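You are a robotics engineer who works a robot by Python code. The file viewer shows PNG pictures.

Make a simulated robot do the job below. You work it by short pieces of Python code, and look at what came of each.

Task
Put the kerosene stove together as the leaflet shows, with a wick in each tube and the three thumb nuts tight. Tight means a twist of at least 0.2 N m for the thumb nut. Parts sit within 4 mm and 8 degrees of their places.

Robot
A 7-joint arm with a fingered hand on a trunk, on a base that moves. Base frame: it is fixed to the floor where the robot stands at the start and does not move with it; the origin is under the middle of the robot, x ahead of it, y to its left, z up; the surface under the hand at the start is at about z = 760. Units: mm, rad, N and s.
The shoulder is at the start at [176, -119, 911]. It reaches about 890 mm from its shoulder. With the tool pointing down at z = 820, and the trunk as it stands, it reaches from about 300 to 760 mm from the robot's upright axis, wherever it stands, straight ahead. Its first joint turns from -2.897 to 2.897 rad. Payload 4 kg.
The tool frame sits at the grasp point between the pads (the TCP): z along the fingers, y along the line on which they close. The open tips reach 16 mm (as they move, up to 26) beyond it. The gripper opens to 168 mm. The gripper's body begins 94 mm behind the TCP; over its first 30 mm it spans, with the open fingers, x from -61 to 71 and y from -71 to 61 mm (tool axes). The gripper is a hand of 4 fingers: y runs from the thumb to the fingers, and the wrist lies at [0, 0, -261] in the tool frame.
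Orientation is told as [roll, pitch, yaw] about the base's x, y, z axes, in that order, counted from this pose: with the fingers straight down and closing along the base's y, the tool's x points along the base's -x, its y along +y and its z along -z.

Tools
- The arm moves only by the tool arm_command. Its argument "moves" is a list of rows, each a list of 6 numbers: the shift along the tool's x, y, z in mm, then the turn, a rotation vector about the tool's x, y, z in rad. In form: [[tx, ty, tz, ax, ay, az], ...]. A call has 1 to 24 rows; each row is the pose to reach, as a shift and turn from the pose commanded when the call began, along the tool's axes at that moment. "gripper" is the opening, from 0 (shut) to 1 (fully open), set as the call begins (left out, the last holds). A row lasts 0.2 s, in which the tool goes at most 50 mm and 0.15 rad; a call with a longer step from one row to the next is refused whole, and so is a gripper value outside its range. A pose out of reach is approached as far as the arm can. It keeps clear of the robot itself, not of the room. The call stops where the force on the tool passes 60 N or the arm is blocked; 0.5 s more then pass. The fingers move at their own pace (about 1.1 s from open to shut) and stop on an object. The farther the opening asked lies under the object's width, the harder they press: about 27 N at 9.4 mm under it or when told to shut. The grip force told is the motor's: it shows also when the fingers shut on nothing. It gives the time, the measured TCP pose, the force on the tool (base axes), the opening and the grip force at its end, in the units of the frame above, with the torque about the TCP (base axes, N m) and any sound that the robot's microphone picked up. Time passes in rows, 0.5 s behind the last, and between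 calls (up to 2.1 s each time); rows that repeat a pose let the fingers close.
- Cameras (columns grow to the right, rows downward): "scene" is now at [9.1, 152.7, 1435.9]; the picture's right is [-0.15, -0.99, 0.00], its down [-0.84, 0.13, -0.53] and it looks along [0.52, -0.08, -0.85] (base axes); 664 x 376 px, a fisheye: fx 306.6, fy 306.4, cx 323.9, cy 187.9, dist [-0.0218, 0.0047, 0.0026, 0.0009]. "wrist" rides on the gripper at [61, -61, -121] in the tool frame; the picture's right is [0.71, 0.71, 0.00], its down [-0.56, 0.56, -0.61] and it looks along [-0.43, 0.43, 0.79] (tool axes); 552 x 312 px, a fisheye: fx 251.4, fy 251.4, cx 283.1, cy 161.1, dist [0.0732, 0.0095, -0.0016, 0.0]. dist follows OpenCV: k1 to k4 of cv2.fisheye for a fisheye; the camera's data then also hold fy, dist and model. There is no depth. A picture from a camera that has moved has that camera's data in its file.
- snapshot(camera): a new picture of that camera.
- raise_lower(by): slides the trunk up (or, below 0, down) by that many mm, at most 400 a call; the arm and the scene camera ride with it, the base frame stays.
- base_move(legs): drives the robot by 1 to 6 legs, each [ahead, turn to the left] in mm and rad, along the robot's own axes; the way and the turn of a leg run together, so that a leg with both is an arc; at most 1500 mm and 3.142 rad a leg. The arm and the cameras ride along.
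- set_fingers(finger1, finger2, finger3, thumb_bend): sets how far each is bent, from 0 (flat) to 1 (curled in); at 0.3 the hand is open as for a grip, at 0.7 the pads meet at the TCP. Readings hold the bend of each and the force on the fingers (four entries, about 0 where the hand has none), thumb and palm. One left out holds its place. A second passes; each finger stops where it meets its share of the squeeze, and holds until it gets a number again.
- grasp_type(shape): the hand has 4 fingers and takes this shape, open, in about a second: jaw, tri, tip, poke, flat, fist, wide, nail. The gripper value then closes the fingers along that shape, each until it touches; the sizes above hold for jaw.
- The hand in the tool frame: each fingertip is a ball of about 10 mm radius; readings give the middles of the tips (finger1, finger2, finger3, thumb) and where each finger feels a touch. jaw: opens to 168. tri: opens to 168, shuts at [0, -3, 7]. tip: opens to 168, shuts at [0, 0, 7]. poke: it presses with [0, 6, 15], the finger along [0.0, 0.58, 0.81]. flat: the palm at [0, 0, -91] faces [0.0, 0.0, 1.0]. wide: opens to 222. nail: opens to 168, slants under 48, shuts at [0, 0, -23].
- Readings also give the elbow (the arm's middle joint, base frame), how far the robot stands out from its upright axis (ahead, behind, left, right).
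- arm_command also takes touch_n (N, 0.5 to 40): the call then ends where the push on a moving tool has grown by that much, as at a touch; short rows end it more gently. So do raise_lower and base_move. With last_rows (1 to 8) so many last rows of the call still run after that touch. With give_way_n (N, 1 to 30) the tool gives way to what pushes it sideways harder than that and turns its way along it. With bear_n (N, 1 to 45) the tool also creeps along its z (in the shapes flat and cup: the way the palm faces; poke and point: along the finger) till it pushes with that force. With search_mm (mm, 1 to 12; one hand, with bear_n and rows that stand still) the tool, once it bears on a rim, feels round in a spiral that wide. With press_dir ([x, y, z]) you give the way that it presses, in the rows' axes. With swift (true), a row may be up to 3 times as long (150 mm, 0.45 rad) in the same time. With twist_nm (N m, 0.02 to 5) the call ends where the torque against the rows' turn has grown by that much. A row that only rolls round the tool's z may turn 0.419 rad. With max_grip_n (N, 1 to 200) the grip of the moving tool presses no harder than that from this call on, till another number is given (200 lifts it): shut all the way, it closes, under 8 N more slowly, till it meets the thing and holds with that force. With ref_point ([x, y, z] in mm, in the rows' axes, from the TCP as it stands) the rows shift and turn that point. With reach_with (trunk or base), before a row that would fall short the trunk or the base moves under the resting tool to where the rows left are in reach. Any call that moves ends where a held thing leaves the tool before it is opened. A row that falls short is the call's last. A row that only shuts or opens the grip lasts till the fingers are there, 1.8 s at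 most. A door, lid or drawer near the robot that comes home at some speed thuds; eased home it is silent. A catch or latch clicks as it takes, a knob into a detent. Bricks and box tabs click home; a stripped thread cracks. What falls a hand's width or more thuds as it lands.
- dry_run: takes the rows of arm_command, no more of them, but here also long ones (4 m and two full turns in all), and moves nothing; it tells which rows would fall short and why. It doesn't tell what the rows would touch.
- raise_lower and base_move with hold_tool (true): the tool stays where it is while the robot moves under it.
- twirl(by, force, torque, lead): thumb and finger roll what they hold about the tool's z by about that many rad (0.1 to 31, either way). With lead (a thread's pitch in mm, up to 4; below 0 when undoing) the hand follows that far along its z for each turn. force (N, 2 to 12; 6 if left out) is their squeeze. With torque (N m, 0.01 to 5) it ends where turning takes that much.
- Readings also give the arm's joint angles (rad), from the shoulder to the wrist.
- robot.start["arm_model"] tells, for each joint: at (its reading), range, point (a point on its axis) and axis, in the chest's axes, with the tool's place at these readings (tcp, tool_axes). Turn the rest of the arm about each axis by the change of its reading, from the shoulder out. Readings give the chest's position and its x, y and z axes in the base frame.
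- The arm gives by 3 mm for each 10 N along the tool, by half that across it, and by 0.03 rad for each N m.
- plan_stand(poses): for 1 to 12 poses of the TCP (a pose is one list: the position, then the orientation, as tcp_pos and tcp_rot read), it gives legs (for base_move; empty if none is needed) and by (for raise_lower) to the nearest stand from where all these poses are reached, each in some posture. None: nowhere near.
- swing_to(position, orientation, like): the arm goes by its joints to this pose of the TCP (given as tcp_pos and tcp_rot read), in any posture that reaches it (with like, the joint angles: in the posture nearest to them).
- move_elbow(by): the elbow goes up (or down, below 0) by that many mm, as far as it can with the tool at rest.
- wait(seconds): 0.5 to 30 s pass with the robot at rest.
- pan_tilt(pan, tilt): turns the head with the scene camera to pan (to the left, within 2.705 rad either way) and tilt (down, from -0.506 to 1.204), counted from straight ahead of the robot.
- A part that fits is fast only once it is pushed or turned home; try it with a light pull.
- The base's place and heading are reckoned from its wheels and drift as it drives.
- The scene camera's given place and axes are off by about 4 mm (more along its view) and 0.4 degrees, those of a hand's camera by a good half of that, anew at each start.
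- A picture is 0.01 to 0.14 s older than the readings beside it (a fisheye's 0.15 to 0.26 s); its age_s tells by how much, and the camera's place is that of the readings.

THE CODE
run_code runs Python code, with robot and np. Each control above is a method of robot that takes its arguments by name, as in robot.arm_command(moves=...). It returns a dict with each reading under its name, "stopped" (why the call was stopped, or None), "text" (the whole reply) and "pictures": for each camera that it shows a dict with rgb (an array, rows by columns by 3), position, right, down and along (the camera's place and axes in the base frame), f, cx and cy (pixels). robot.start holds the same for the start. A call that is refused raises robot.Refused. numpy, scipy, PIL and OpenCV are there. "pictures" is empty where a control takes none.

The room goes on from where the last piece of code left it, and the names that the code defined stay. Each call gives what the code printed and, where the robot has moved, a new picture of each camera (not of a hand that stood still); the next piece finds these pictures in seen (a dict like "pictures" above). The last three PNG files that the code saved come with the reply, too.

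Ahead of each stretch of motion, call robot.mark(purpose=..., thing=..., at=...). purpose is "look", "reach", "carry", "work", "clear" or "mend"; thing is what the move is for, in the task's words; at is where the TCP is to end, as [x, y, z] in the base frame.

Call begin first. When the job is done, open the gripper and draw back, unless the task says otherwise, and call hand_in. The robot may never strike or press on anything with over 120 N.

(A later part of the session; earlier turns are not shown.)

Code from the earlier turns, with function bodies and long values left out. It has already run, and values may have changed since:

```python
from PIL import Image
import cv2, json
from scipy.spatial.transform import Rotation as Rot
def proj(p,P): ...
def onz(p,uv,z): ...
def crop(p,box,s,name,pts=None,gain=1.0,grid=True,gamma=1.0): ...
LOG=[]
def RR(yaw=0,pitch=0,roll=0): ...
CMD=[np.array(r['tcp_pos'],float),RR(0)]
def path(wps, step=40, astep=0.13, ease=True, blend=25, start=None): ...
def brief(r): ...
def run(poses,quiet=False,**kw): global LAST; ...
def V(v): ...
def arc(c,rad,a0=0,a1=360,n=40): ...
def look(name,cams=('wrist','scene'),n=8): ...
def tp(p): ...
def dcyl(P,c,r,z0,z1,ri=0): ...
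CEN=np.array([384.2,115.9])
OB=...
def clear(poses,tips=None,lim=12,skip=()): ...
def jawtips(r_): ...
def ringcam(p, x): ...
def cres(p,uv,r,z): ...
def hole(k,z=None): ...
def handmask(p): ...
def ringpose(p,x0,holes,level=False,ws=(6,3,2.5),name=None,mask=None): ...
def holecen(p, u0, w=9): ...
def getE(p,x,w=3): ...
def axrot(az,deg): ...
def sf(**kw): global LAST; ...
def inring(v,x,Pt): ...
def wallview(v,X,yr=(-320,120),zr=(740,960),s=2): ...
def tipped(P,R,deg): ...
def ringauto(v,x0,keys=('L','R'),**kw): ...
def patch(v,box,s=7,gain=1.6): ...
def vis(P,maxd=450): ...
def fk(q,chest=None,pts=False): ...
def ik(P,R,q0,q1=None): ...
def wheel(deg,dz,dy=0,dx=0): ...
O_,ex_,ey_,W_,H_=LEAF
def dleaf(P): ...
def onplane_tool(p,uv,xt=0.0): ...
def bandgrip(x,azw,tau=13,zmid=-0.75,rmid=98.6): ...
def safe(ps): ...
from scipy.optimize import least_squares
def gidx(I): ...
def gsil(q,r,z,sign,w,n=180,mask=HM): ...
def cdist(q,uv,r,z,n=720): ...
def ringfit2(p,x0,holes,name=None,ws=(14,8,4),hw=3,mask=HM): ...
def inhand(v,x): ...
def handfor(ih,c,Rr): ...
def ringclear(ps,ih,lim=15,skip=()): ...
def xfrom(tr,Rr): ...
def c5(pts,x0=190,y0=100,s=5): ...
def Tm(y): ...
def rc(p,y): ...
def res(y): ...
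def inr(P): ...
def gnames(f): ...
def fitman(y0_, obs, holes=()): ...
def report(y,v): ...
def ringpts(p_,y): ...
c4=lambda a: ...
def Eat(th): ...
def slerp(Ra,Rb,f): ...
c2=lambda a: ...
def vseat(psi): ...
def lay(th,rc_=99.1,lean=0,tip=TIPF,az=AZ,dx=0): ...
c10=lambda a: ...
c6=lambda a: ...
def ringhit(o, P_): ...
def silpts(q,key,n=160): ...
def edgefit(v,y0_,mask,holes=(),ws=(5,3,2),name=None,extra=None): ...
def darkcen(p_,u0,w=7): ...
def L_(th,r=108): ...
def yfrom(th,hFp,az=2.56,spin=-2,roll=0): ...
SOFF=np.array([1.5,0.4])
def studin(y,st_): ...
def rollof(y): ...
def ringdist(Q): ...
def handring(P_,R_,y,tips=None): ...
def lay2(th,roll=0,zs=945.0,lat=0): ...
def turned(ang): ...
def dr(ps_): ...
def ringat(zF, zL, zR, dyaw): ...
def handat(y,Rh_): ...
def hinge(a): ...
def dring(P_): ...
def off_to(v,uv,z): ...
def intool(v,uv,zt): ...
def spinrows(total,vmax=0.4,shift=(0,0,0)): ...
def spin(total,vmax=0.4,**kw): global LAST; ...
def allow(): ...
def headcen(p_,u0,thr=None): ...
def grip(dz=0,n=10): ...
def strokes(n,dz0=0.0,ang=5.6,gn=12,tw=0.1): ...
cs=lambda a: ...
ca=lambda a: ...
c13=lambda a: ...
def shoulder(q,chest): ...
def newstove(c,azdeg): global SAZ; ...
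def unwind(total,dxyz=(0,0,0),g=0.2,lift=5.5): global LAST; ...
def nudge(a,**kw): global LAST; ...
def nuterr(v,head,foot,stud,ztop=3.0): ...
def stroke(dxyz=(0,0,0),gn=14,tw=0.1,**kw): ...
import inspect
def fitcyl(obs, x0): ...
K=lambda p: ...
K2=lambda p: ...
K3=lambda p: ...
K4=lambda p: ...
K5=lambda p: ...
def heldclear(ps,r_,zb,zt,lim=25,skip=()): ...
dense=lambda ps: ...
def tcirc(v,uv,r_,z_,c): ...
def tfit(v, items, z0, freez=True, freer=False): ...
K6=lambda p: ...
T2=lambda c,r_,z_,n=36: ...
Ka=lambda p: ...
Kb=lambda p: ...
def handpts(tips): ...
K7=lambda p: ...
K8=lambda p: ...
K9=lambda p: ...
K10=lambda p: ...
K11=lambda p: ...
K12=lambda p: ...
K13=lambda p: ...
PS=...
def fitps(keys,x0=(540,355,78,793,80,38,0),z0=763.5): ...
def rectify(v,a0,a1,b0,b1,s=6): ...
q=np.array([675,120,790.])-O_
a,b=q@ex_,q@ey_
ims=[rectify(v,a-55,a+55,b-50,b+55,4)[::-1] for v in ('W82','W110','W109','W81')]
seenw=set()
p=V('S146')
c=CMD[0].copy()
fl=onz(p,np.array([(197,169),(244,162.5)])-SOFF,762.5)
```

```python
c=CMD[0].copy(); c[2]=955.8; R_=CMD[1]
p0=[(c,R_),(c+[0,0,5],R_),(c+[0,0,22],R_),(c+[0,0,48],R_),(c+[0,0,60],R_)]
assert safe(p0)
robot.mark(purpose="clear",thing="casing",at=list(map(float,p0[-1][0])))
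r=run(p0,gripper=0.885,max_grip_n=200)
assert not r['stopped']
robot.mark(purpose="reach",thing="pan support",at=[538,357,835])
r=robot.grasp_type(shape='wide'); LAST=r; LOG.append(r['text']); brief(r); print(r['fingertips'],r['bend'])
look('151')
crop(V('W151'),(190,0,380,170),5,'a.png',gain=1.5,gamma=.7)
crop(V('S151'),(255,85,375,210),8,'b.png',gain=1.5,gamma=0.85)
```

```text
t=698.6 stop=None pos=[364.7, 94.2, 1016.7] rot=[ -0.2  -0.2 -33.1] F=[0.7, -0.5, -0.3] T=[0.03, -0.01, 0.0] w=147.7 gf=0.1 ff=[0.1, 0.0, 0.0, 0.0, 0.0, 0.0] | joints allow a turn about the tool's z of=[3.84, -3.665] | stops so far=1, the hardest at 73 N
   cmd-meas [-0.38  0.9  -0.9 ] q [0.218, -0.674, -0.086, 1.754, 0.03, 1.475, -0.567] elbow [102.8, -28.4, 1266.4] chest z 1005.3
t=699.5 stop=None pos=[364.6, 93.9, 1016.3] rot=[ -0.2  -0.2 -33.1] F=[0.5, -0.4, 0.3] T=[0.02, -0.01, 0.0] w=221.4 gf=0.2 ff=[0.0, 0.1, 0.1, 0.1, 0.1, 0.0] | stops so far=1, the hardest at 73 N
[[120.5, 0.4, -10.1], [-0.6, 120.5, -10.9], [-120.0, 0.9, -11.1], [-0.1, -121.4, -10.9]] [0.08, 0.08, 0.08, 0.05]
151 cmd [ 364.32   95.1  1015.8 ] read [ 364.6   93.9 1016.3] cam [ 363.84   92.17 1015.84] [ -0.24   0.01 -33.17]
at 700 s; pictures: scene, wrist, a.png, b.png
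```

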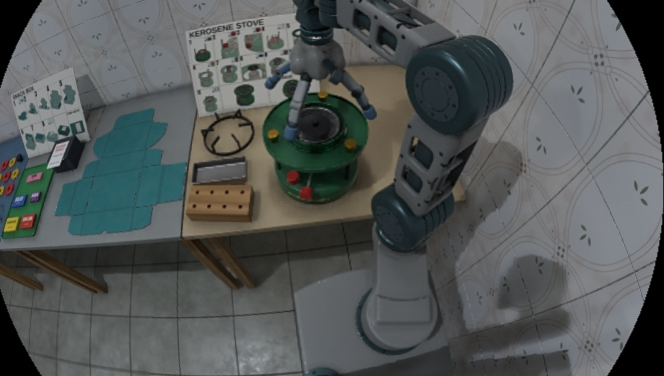

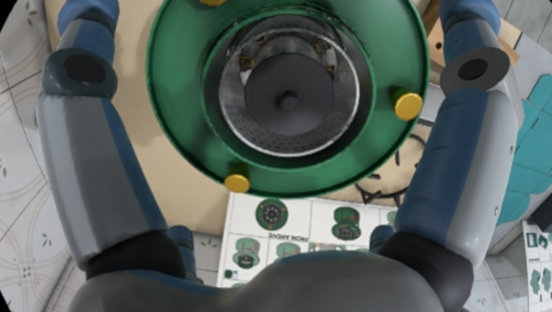

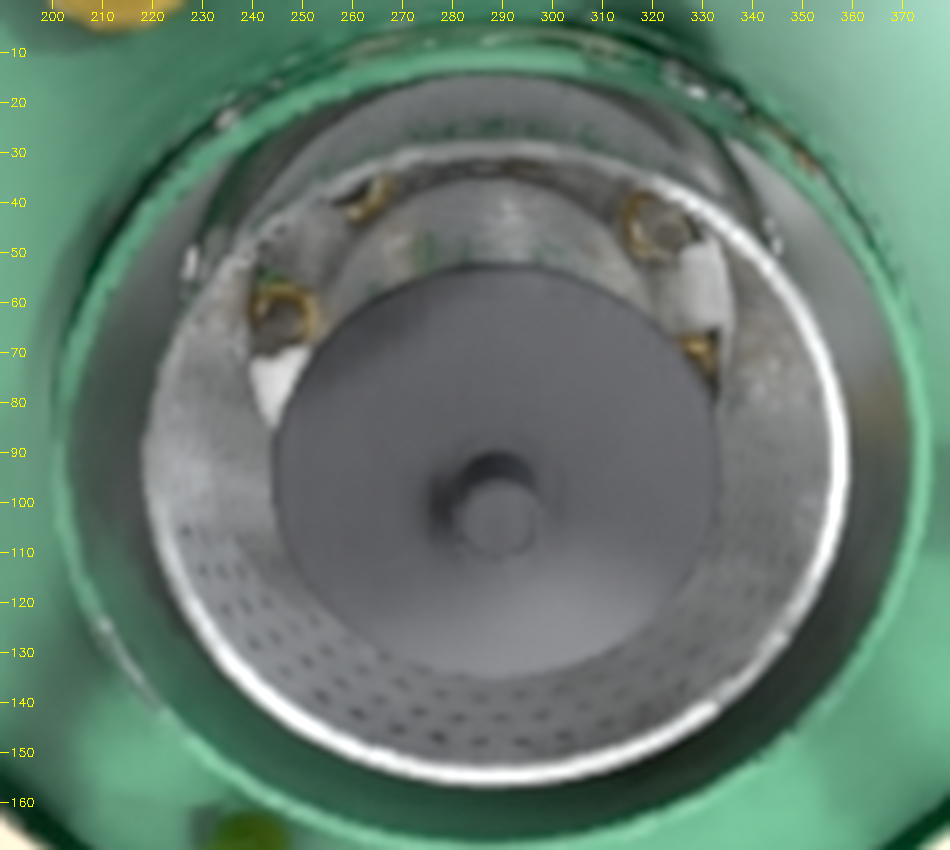

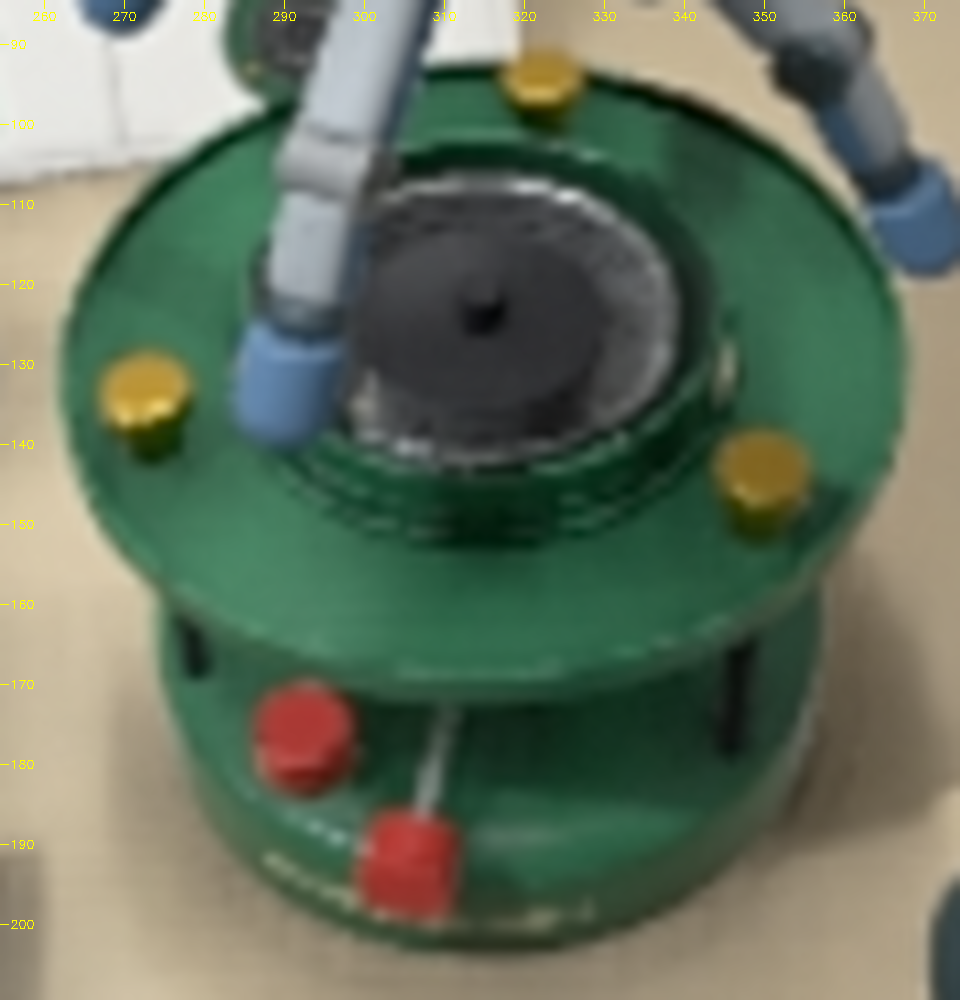

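```python
v='W151'
def fit3(obs,r_,z0,tilt=True):
    def f(x):
        o=[]
        Rt=Rot.from_rotvec([x[3],x[4],0]).as_matrix()
        for vv,uv in obs:
            p=V(vv); C=proj(p,x[:3]+arc([0,0,0],r_,0,360,720)@Rt.T); d=np.linalg.norm(uv[:,None]-C[None,:-1],axis=2); j=d.argmin(1); t=C[j+1]-C[j]; t/=np.linalg.norm(t,axis=1,keepdims=True); e=uv-C[j]; o.append(e[:,0]*t[:,1]-e[:,1]*t[:,0])
        return np.r_[np.concatenate(o),x[3:]*(0.01 if tilt else 1e3)]
    s=least_squares(f,[CEN[0],CEN[1],z0,0,0],x_scale=[1,1,1,.01,.01],loss='soft_l1',f_scale=.5); print(s.x[:3].round(1),np.degrees(s.x[3:]).round(1),'rms',np.sqrt((s.fun**2).mean()).round(2)); return s.x
cas=K10([(490,62),(600,78),(700,125),(800,210),(880,320),(922,450),(900,600),(830,710),(720,795),(600,835),(490,845),(350,825),(230,770),(130,670),(70,540),(58,440),(85,310),(160,200),(260,125),(380,75)])
osl=K10([(490,148),(600,163),(700,207),(790,295),(835,400),(838,500),(800,615),(715,708),(600,763),(490,777),(370,757),(260,695),(180,590),(150,470),(170,350),(240,245),(350,172)])
spd=K10([(490,264),(600,290),(680,355),(720,460),(690,570),(610,650),(495,680),(380,650),(300,575),(272,470),(305,365),(385,290)])
for nm,uv,r_ in (('casing',cas,68.2),('outer',osl,55.1),('spreader',spd,36.7)):
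    print(nm); fit3([(v,uv)],r_,950); fit3([(v,uv)],r_,950,False)
c=CMD[0].copy(); PC=np.array([538.5,357.0]); LEAN=7
Rg=axrot(60.7,-LEAN)@RR(-119.3); print(Rg.round(2))
ps=path([([490,290,1020],axrot(60.7,-LEAN)@RR(-98)),(np.r_[PC-[4,6],930],Rg),(np.r_[PC,830],Rg)],step=42,astep=0.14)
print(len(ps),dr(ps)); print(clear(ps,jawtips(104),lim=30))
for d in ([8,8,-35],[8,8,0],[10,10,60]): print(dr(ps+[(ps[-1][0]+np.array(d)*t,Rg) for t in (.5,1)]))
```

```text
casing
[363.2  95.7 957. ] [3.7 3.2] rms 0.74
[362.9  96.8 954.5] [0. 0.] rms 1.35
outer
[361.   97.3 953.2] [1.5 1.7] rms 0.25
[360.9  97.8 952.2] [0. 0.] rms 0.46
spreader
[361.9  97.9 944.9] [ 0.9 -1.3] rms 0.18
[361.7  97.9 945.9] [ 0. -0.] rms 0.24
[[ 0.49  0.87  0.06]
 [ 0.87 -0.49  0.11]
 [ 0.12 -0.   -0.99]]
15 would fall short: row 6, 7, 8, 9, 10, 11 (row 6: the arm can't take that pose from this posture; short by 9.0 mm and 0.035 rad; another posture of the arm reaches the last pose; with reach_with the robot looks for a place from whi
{'leaflet': (20.8, 'f2dist', [538.0, 357.0, 830.0])}
would fall short: row 6, 7, 8, 9, 10, 11 (row 6: the arm can't take that pose from this posture; short by 9.0 mm and 0.035 rad; another posture of the arm reaches the last pose; with reach_with the robot looks for a place from whi
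would fall short: row 6, 7, 8, 9, 10, 11 (row 6: the arm can't take that pose from this posture; short by 9.0 mm and 0.035 rad; another posture of the arm reaches the last pose; with reach_with the robot looks for a place from whi
would fall short: row 6, 7, 8, 9, 10, 11, 17 (row 6: the arm can't take that pose from this posture; short by 9.0 mm and 0.035 rad; another posture of the arm reaches the last pose; with reach_with the robot looks for a place from
at 700 s; pictures: scene, wrist
```

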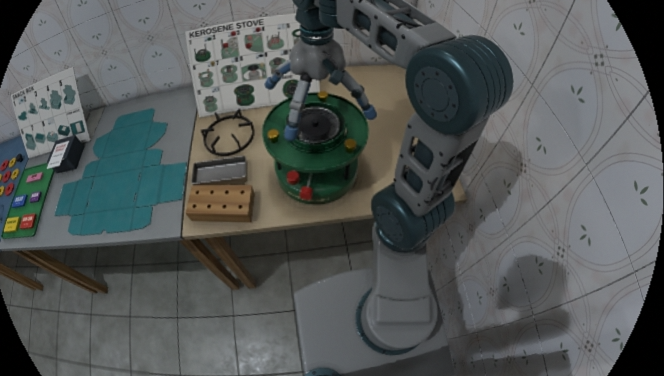

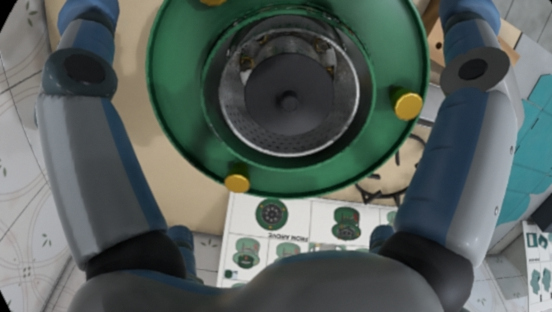

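```python
p=V('W151')
def unwrap(v,c,z,r0,r1,name=None,n=360,s=8):
    p=V(v); A,Rr=np.meshgrid(np.radians(np.arange(0,360,360/n)),np.arange(r0,r1,1/s)); P_=np.stack([c[0]+Rr*np.cos(A),c[1]+Rr*np.sin(A),np.full(A.shape,z)],-1)
    uv=(proj(p,P_.reshape(-1,3))+(SOFF if v[0]=='S' else 0)).reshape(A.shape+(2,)).astype(np.float32); img=p['f32'] if 'f32' in p else p['rgb'].astype(np.float32)
    im=cv2.remap(img,uv[...,0],uv[...,1],cv2.INTER_CUBIC); im=np.clip(255*(np.clip(im*1.5,0,255)/255)**.7,0,255).astype(np.uint8).copy()
    for rr in range(int(np.ceil(r0/5))*5,int(r1),5): y=int((rr-r0)*s); cv2.line(im,(0,y),(12,y),(255,255,0),1); cv2.putText(im,str(rr),(14,y+4),0,.4,(255,255,0),1); im[y,::12]=(255,0,255)
    for a in range(0,360,45): x=int(a*n/360); cv2.putText(im,str(a),(x+2,12),0,.4,(255,255,0),1)
    return im
Image.fromarray(np.vstack([unwrap('W151',[361.3,97.8],956.5,48,82,n=1080,s=10),unwrap('S151',[363.3,99.8],953,48,82,n=1080,s=10)])).save('a.png')
```

```text
at 700 s; pictures: a.png
```

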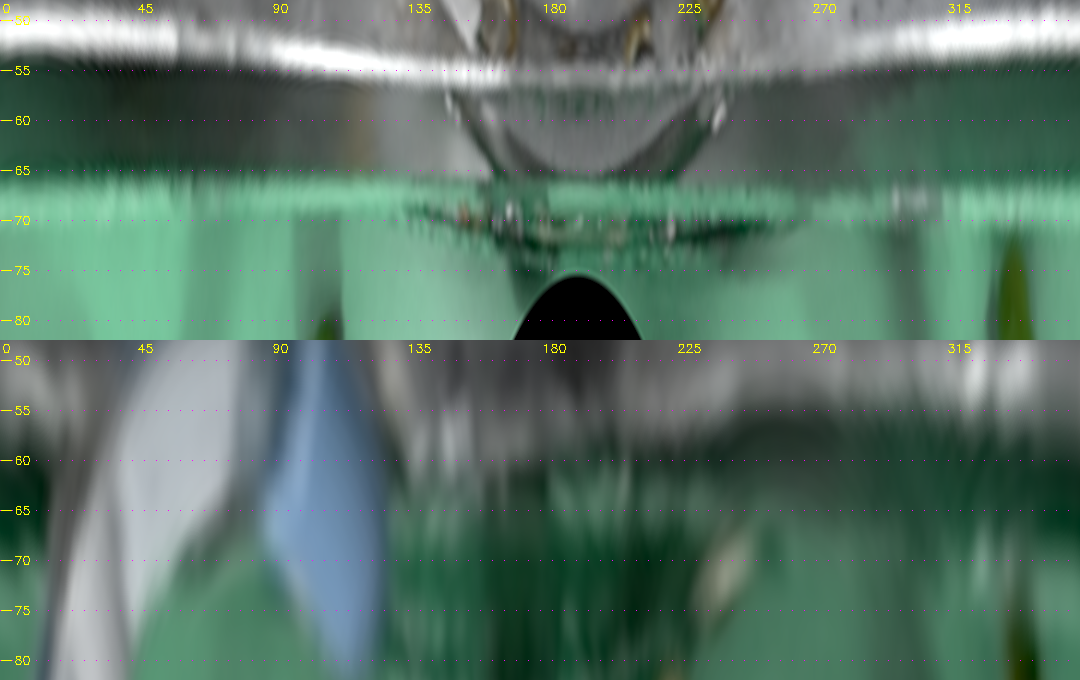

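```python
OB['casing']=lambda P:dcyl(P,CEN,70,860,955,66)
OB['tray']=lambda P:np.linalg.norm(np.maximum(np.abs(P-[387,373,777])-[37,77,18],0),axis=1)
ps=path([([440,215,1012],axrot(60.7,-LEAN)@RR(-72)),([500,300,975],axrot(60.7,-LEAN)@RR(-104)),(np.r_[PC-[8,12],890],Rg),(np.r_[PC,830],Rg)],step=42,astep=0.14)
print(len(ps),dr(ps)); print(clear(ps,jawtips(104),lim=30))
for d in ([6,6,-35],[6,6,0],[6,6,50]): print(dr(ps+[(ps[-1][0]+np.array(d)*t,Rg) for t in (.5,1)]))
print(clear([(np.r_[PC,797],Rg)],jawtips(102),lim=30))
```

```text
15 every row is in reach
{'casing': (29.6, 'f4dist', [429.0, 198.0, 1013.0]), 'nutL': (24.6, 'f4dist', [457.0, 240.0, 1001.0]), 'ring': (12.7, 'f3dist', [499.0, 299.0, 972.0]), 'leaflet': (20.8, 'f2dist', [538.0, 357.0, 830.0]), 'tray': (22.3, 'f4dist', [538.0, 357.0, 830.0])}
every row is in reach
every row is in reach
every row is in reach
{'table': (4.8, 'f3dist', [538.0, 357.0, 797.0]), 'leaflet': (6.6, 'f2dist', [538.0, 357.0, 797.0]), 'tray': (9.7, 'f4dist', [538.0, 357.0, 797.0])}
at 700 s; pictures: scene, wrist
```

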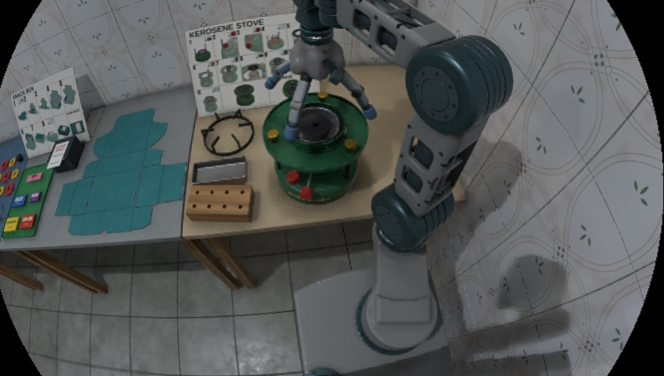

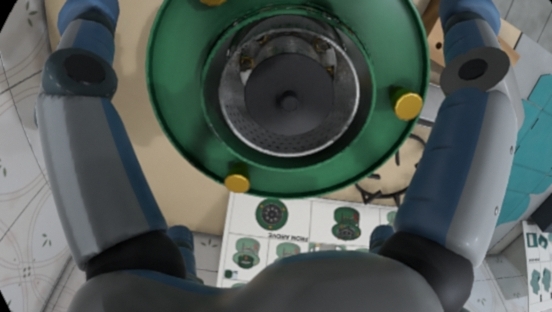

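```python
ps=path([([440,215,1014],axrot(60.7,-LEAN)@RR(-72)),([500,300,984],axrot(60.7,-LEAN)@RR(-104)),(np.r_[PC-[8,12],890],Rg),(np.r_[PC,826],Rg)],step=42,astep=0.14)
print(clear(ps,jawtips(104),lim=20))
if safe(ps):
    robot.mark(purpose="reach",thing="pan support",at=[538.5,357,826])
    r=run(ps+[ps[-1]],gripper=0.83); look('152'); print(r['fingertips'],r['bend'])
    p=V('W152'); crop(p,(60,0,500,290),2,'a.png',gain=1.3,gamma=.8,pts=proj(p,np.array([np.r_[PC+81*np.array([np.cos(a),np.sin(a)]),z] for a in np.radians(np.arange(30.7,390,60)) for z in (763.5,799)])))
```

```text
{'ring': (17.1, 'f3dist', [502.0, 303.0, 975.0]), 'leaflet': (18.9, 'f2dist', [538.0, 357.0, 826.0]), 'tray': (19.2, 'f4dist', [538.0, 357.0, 826.0])}
t=702.9 stop=None pos=[540.5, 358.4, 825.2] rot=[  -0.2    6.7 -119.1] F=[0.2, 0.2, -1.0] T=[0.0, 0.0, 0.01] w=184.4 gf=0.0 ff=[0.1, 0.0, 0.0, 0.1, 0.0, 0.0] | joints allow a turn about the tool's z of=[1.745, -4.887] | stops so far=1, the hardest at 73 N
   cmd-meas [-2.  -1.4  0.8] q [-0.356, -0.175, 0.946, 0.906, -0.168, 1.187, 1.197] elbow [286.7, 176.5, 1128.2] chest z 1004.0
152 cmd [538.5 357.  826. ] read [540.5 358.4 825.2] cam [539.33 356.9  825.67] [  -0.21    6.73 -119.13]
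[[101.1, 0.1, 1.8], [0.5, 101.7, 2.0], [-101.8, 0.4, 1.9], [0.4, -100.7, 2.8]] [0.24, 0.24, 0.24, 0.31]
at 703 s; pictures: scene, wrist, a.png
```

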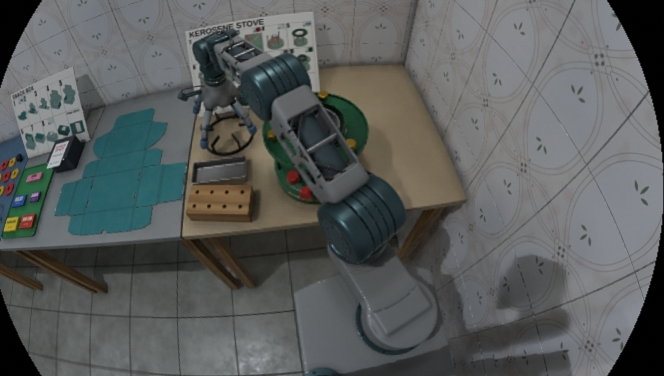

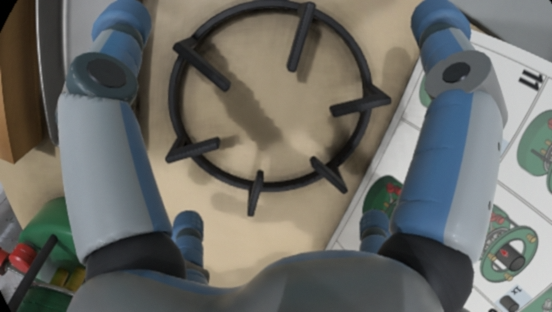

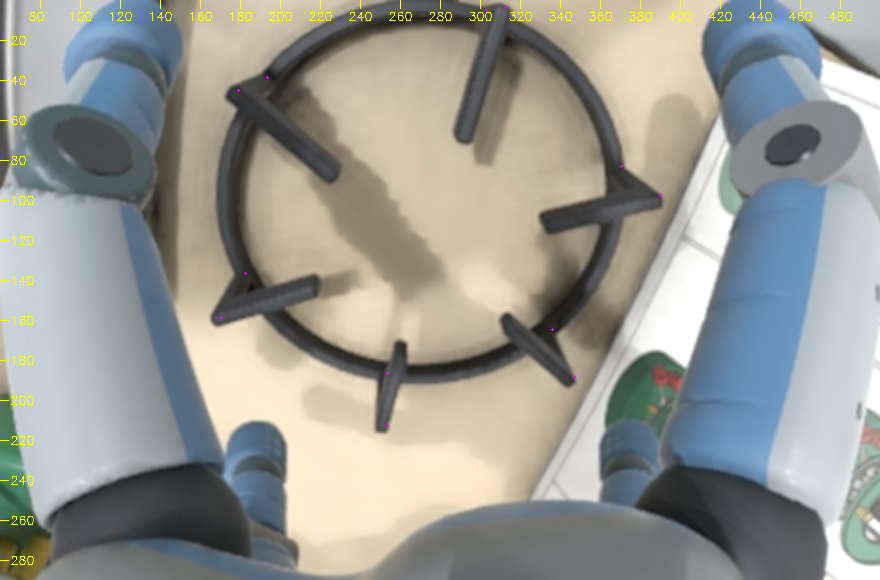

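```python
crop(V('W152'),(155,0,400,225),4,'a.png',gain=1.5,gamma=.8)
```

```text
at 703 s; pictures: a.png
```

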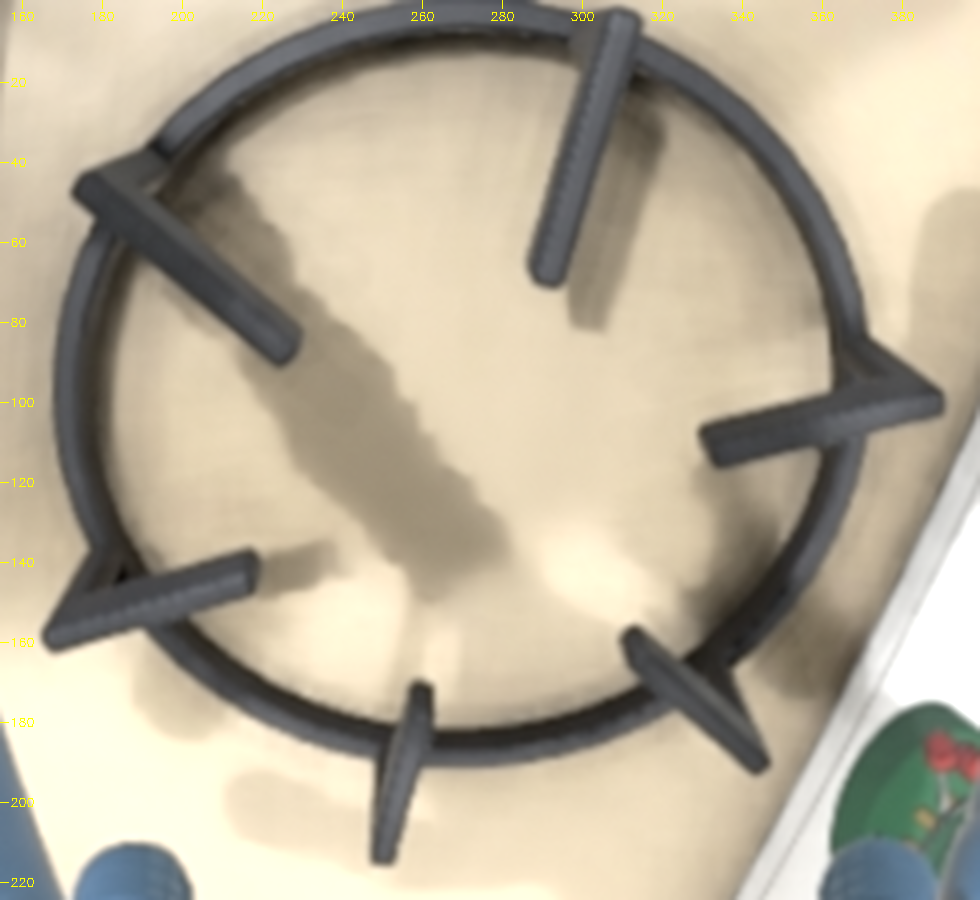

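```python
PS['W152']=(lambda p:c5(p,155,0,4),[(330,42),(470,13),(720,100),(810,215),(845,300),(850,460),(800,590),(600,730),(500,752),(300,725),(220,675),(78,480),(68,380),(90,260),(220,105)],
 {150:((80,183),(290,355)),90:((622,10),(546,283)),30:((942,402),(708,448)),-30:((762,770),(628,632)),-90:((383,862),(421,685)),210:((50,640),(252,568))})
x=fitps(['W152'],z0=767); x2=fitps(['W152'],z0=770)
t_,Rr=tp(V('W152')); print(t_)
for xx in (x,x2):
    for a in (150,-30):
        u=np.array([np.cos(np.radians(a+xx[6])),np.sin(np.radians(a+xx[6]))]); print(a,(Rr.T@(np.r_[xx[:2]+u*xx[4],xx[3]]-t_)).round(1))
# where the camera sees the fingertips, against the readings
p=V('W152'); print(proj(p,t_+np.array(LAST['fingertips'])@Rr.T).round(1))
crop(p,(170,195,400,255),5,'a.png',gain=1.3,gamma=.8,pts=proj(p,t_+np.array(LAST['fingertips'])@Rr.T))
```

```text
['W152'] [536.8 356.3  79.1 800.   81.9  40.1   0.4] rms 1.37
['W152'] [536.4 357.4  77.9 802.5  80.5  39.4   0.4] rms 1.37
[539.33 356.9  825.67]
150 [ -4.1 -83.7  25.7]
-30 [-5.4 80.1 24.9]
150 [ -3.1 -83.2  23.3]
-30 [-4.3 77.8 22.6]
[[425.8  27.5]
 [371.2 219.4]
 [191.9 220.2]
 [137.1  27.3]]
at 703 s; pictures: a.png
```

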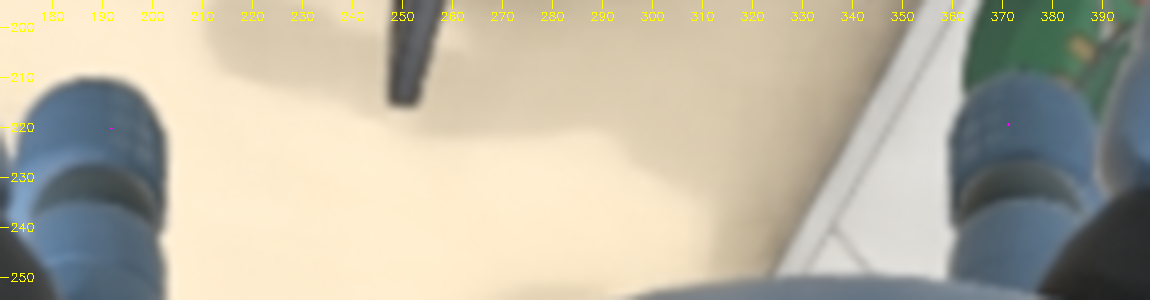

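```python
tg=np.array([536.2,354.8,797.5])
ps=path([(np.r_[tg[:2],815],Rg),(tg,Rg)],step=10,blend=4)
assert safe(ps)
robot.mark(purpose="reach",thing="pan support",at=list(map(float,tg)))
r=run(ps,touch_n=4); look('153',cams=('wrist',))
p=V('W153'); t_,Rr=tp(p)
crop(p,(110,0,430,255),3,'a.png',gain=1.4,gamma=.8,pts=proj(p,t_+np.array([[0,y,z] for y in (-84,84) for z in (-4,4.5)])@Rr.T))
```

```text
t=704.6 stop=None pos=[535.1, 353.7, 796.3] rot=[  -0.1    6.8 -119. ] F=[0.3, -0.5, 0.3] T=[0.0, 0.01, -0.04] w=184.4 gf=0.1 ff=[0.0, 0.1, 0.0, 0.1, 0.0, 0.0] | joints allow a turn about the tool's z of=[1.92, -5.061] | stops so far=1, the hardest at 73 N
   cmd-meas [1.1 1.1 1.2] q [-0.337, -0.204, 0.942, 1.011, -0.131, 1.084, 1.168] elbow [286.8, 174.0, 1128.0] chest z 1004.0
153 cmd [536.2 354.8 797.5] read [535.1 353.7 796.3] cam [532.93 353.34 797.6 ] [  -0.11    6.82 -119.03]
at 705 s; pictures: scene, wrist, a.png
```

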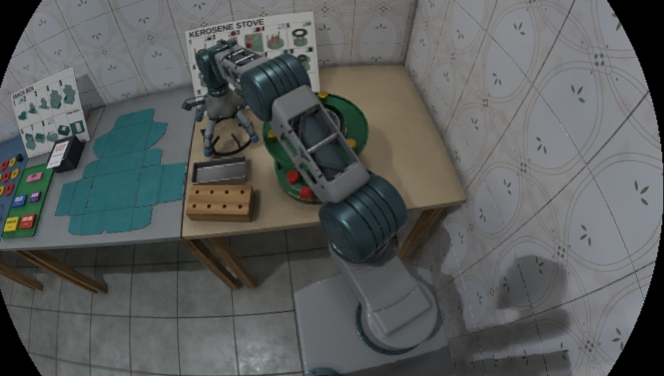

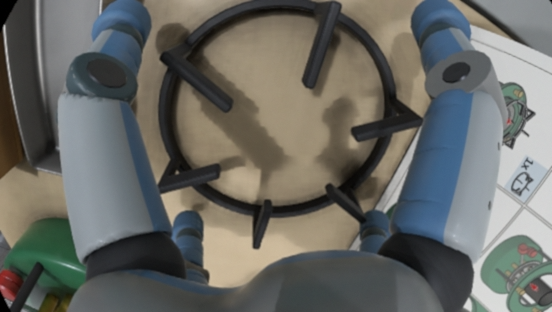

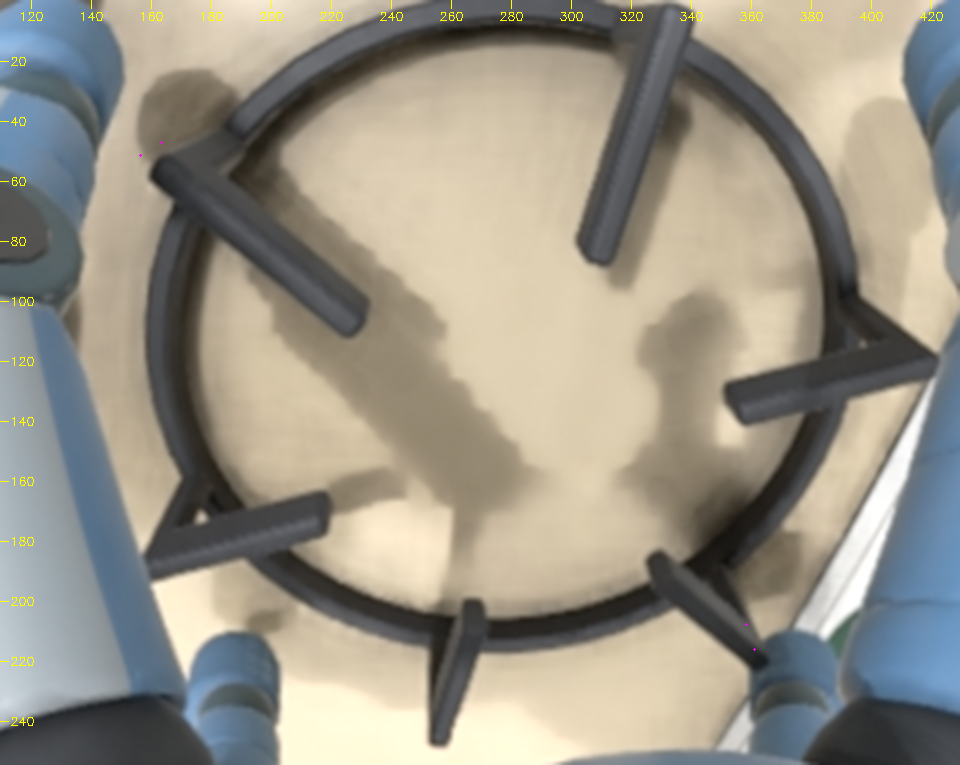

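```python
Kc=lambda p:c5(p,110,0,3)
PS['W153']=(Kc,[(350,48),(500,12),(740,90),(810,170),(845,260),(825,450),(770,530),(600,622),(500,640),(350,610),(165,410),(160,320),(290,80)],
 {150:((160,168),(357,324)),90:((672,8),(594,262)),30:((938,364),(733,405)),-30:((765,662),(655,558)),-90:((440,744),(474,602)),210:(None,(328,510))})
x=fitps(['W153'],z0=767)
for a in (150,-30):
    u=np.array([np.cos(np.radians(a+x[6])),np.sin(np.radians(a+x[6]))]); print(a,(Rr.T@(np.r_[x[:2]+u*x[4],x[3]]-t_)).round(1),(Rr.T@(np.r_[x[:2]+u*x[4],x[3]-9]-t_)).round(1))
for z in (-2,-5,-8): print(z,[intool('W153',Kc([q])[0],z).round(1) for q in ((160,168),(357,324),(655,558),(765,662))])
```

```text
['W153'] [536.7 350.1  82.8 799.2  85.8  41.9   0.6] rms 1.84
150 [ -0.2 -80.9  -1.5] [ -1.3 -80.9   7.4]
-30 [-1.3 90.6 -2. ] [-2.4 90.7  7. ]
-2 [array([ -0.6, -80.5,  -2. ]), array([ -0.4, -37.9,  -2. ]), array([ 1.1, 42.7, -2. ]), array([-1.8, 93.4, -2. ])]
-5 [array([  0.9, -79.9,  -5. ]), array([  1.2, -38.4,  -5. ]), array([ 2.5, 40.2, -5. ]), array([-0.2, 89.5, -5. ])]
-8 [array([  2.5, -79.3,  -8. ]), array([  2.7, -39. ,  -8. ]), array([ 4. , 37.6, -8. ]), array([ 1.3, 85.7, -8. ])]
at 705 s; pictures: none, as the robot has not moved
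```

```python
r=run([(CMD[0],CMD[1])]*3,gripper=0.712,max_grip_n=16); print(r['fingertips'],r['bend']); look('154',cams=('wrist',))
crop(V('W154'),(110,0,430,255),3,'a.png',gain=1.4,gamma=.8)
```

```text
t=706.4 stop=stopped in row 3: the held thing left the tool; the commanded pose is now the measured one pos=[535.2, 354.8, 799.7] rot=[   0.     6.4 -119. ] F=[1.0, 0.0, 0.2] T=[0.01, -0.01, 0.03] w=159.7 gf=0.1 ff=[0.0, 0.0, 0.0, 0.1, 0.3, 0.0] | mean force=[0.9, -0.84, 2.0] | touch=[None, None, None, [8.7, -92.5, 6.0]] | joints allow a turn about the tool's z of=[1.92, -5.061] | stops so far=1, the hardest at 73 N | stopped in row 3=the held thing left the tool; the commanded pose is now the measured one
   cmd-meas [0. 0. 0.] q [-0.34, -0.201, 0.944, 0.998, -0.122, 1.098, 1.159] elbow [286.6, 177.2, 1127.8] chest z 1004.0
[[88.4, 0.1, 7.1], [0.3, 89.4, 6.2], [-93.7, -0.5, 5.9], [0.2, -92.5, 5.1]] [0.32, 0.32, 0.3, 0.32]
154 cmd [535.2 354.8 799.7] read [535.2 354.8 799.7] cam [534.69 354.13 798.31] [   0.08    6.44 -118.92]
at 706 s; pictures: scene, wrist, a.png
```

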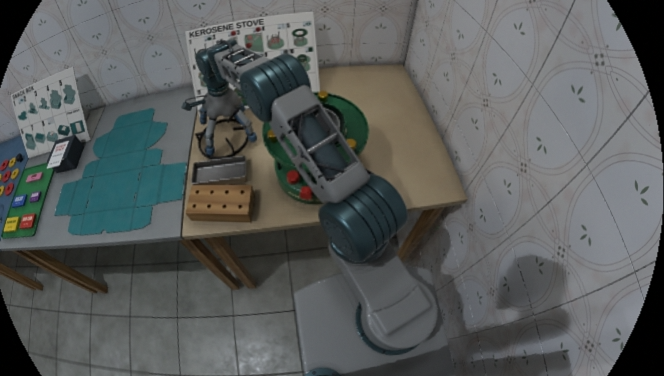

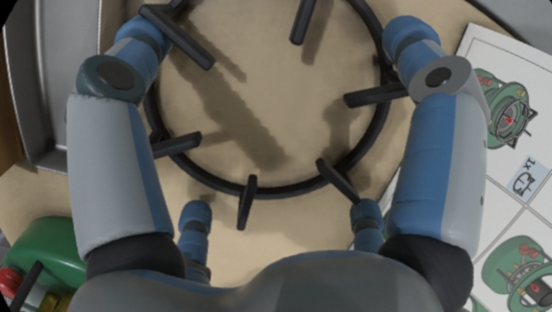

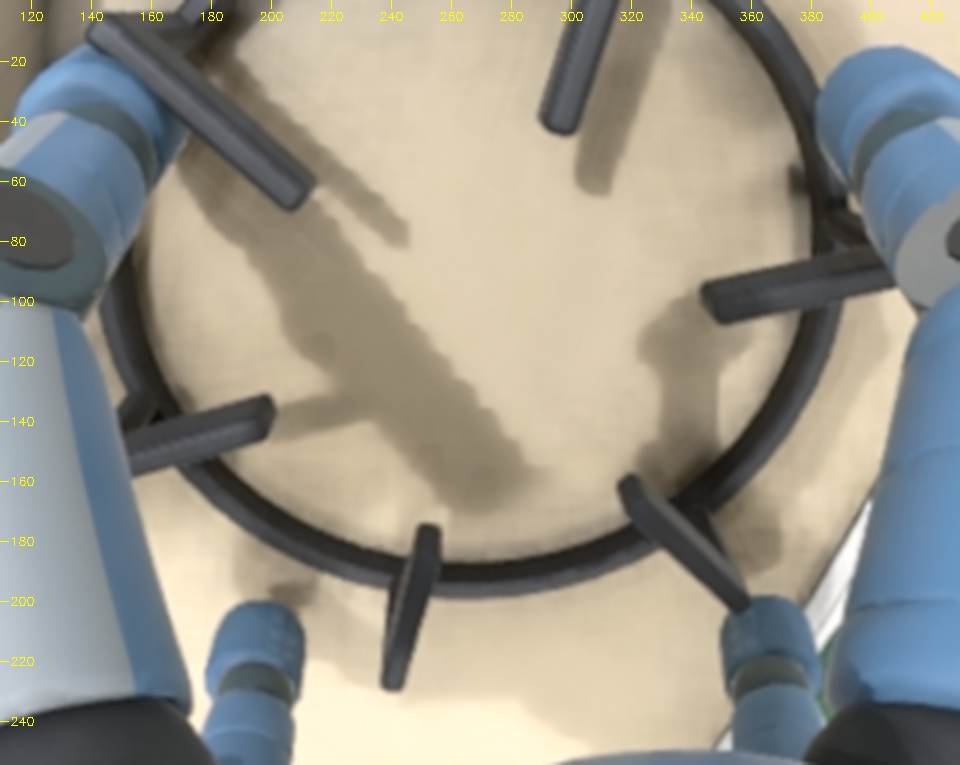

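```python
print(LAST['text'])
PS['W154']=(Kc,[(770,50),(805,120),(828,320),(770,435),(600,560),(480,585),(330,565),(240,520),(120,320)],
 {150:((92,27),(305,197)),90:(None,(558,130)),30:(None,(710,303)),-30:((742,605),(627,483)),-90:((392,688),(430,526)),210:(None,(272,413))})
x=fitps(['W154'],z0=767); p=V('W154'); t_,Rr=tp(p); print(t_,(Rr.T@(np.r_[x[:2],x[3]]-t_)).round(1))
crop(V('W153'),(235,170,385,255),7,'a.png',gain=2.2,gamma=.8)
crop(V('W153'),(150,20,250,120),9,'b.png',gain=2.2,gamma=.8)
crop(V('W130'),(385,10,460,105),10,'c.png',gain=2.2,gamma=.8)
```

```text
time_s: 706.4
tcp_pos: [535.2, 354.8, 799.7]
tcp_rot: [0.0, 0.111, -2.077]
force: [1.0, 0.0, 0.2]
mean force: [0.9, -0.84, 2.0]
ft_torque: [0.01, -0.01, 0.03]
gripper_width: 159.7
finger_force: 0.1
shape: wide
bend: [0.32, 0.32, 0.3, 0.32]
finger forces: [0.0, 0.0, 0.0, 0.1, 0.3, 0.0]
fingertips: [[88.4, 0.1, 7.1], [0.3, 89.4, 6.2], [-93.7, -0.5, 5.9], [0.2, -92.5, 5.1]]
touch: [-, -, -, [8.7, -92.5, 6.0]]
joint angles: [-0.34, -0.201, 0.944, 0.998, -0.122, 1.098, 1.159]
elbow: [286.6, 177.2, 1127.8]
joints allow a turn about the tool's z of: [1.92, -5.061]
trunk travel left (down, up): [-488.0, 102.0]
robot x, y, heading: [-130.5, 1.0, 0.001]
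stands out: [759.0, 255.0, 451.0, 267.0]
chest position: [-130.4, -0.5, 1004.0]
chest axes: [[1.0, 0.0015, 0.0], [-0.0015, 1.0, -0.0001], [0.0, 0.0001, 1.0]]
head pan, tilt: [-0.148, 1.012]
stops so far: 1, the hardest at 73 N
stopped in row 3: the held thing left the tool; the commanded pose is now the measured one
['W154'] [525.1 369.1  81.9 795.7  90.3  42.8  -0.7] rms 1.58
[534.69 354.13 798.31] [  8.1 -15.6   3.5]
at 706 s; pictures: a.png, b.png, c.png
```

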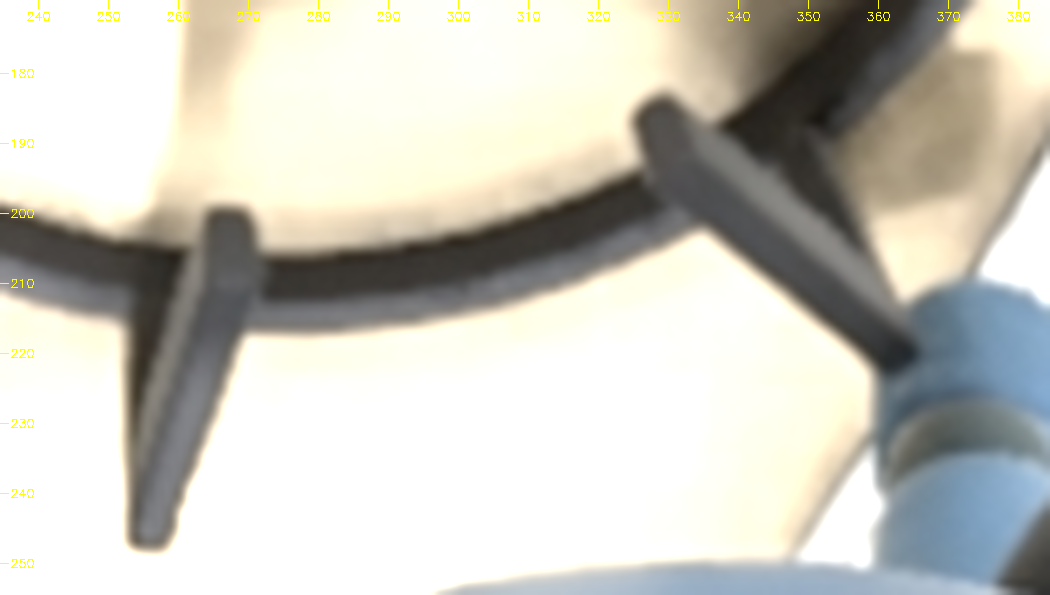

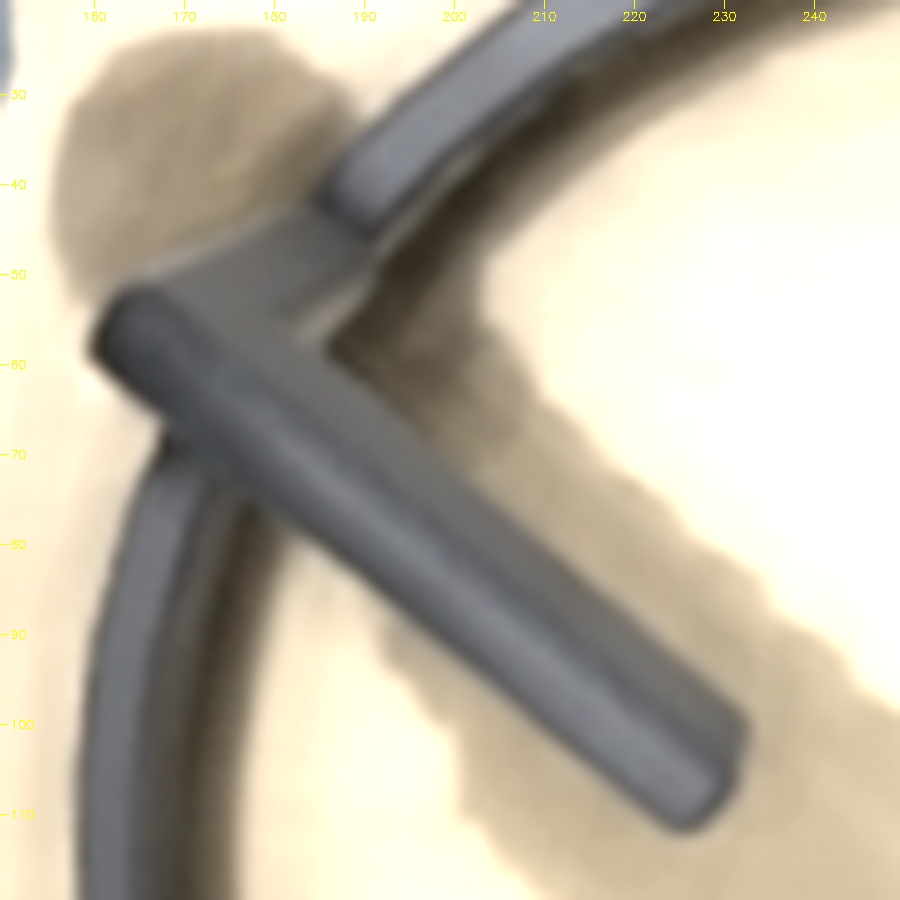

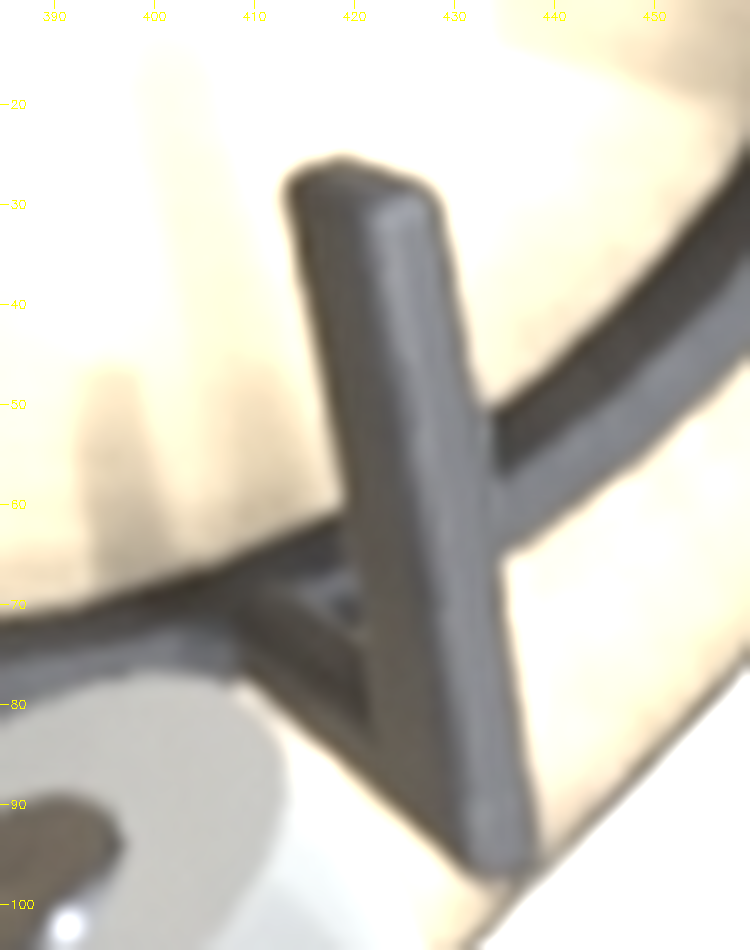

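```python
look('155')
p=V('W155'); rimp=np.array([[x_,y_,795.] for x_ in (423,) for y_ in np.arange(297,450,10)]+[[x_,297,795.] for x_ in np.arange(350,423,10)])
crop(p,(0,0,200,200),5,'a.png',gain=1.4,gamma=.8,pts=proj(p,rimp))
p=V('S155'); crop(p,(185,100,270,190),11,'b.png',gain=1.5,gamma=.8,pts=np.vstack([proj(p,rimp),proj(p,arc([525.1,369.1,765],81,0,360,24))])+SOFF)
```

```text
155 cmd [535.2 354.8 799.7] read [535.2 354.8 799.7] cam [534.69 354.13 798.31] [   0.08    6.44 -118.92]
at 706 s; pictures: a.png, b.png
```

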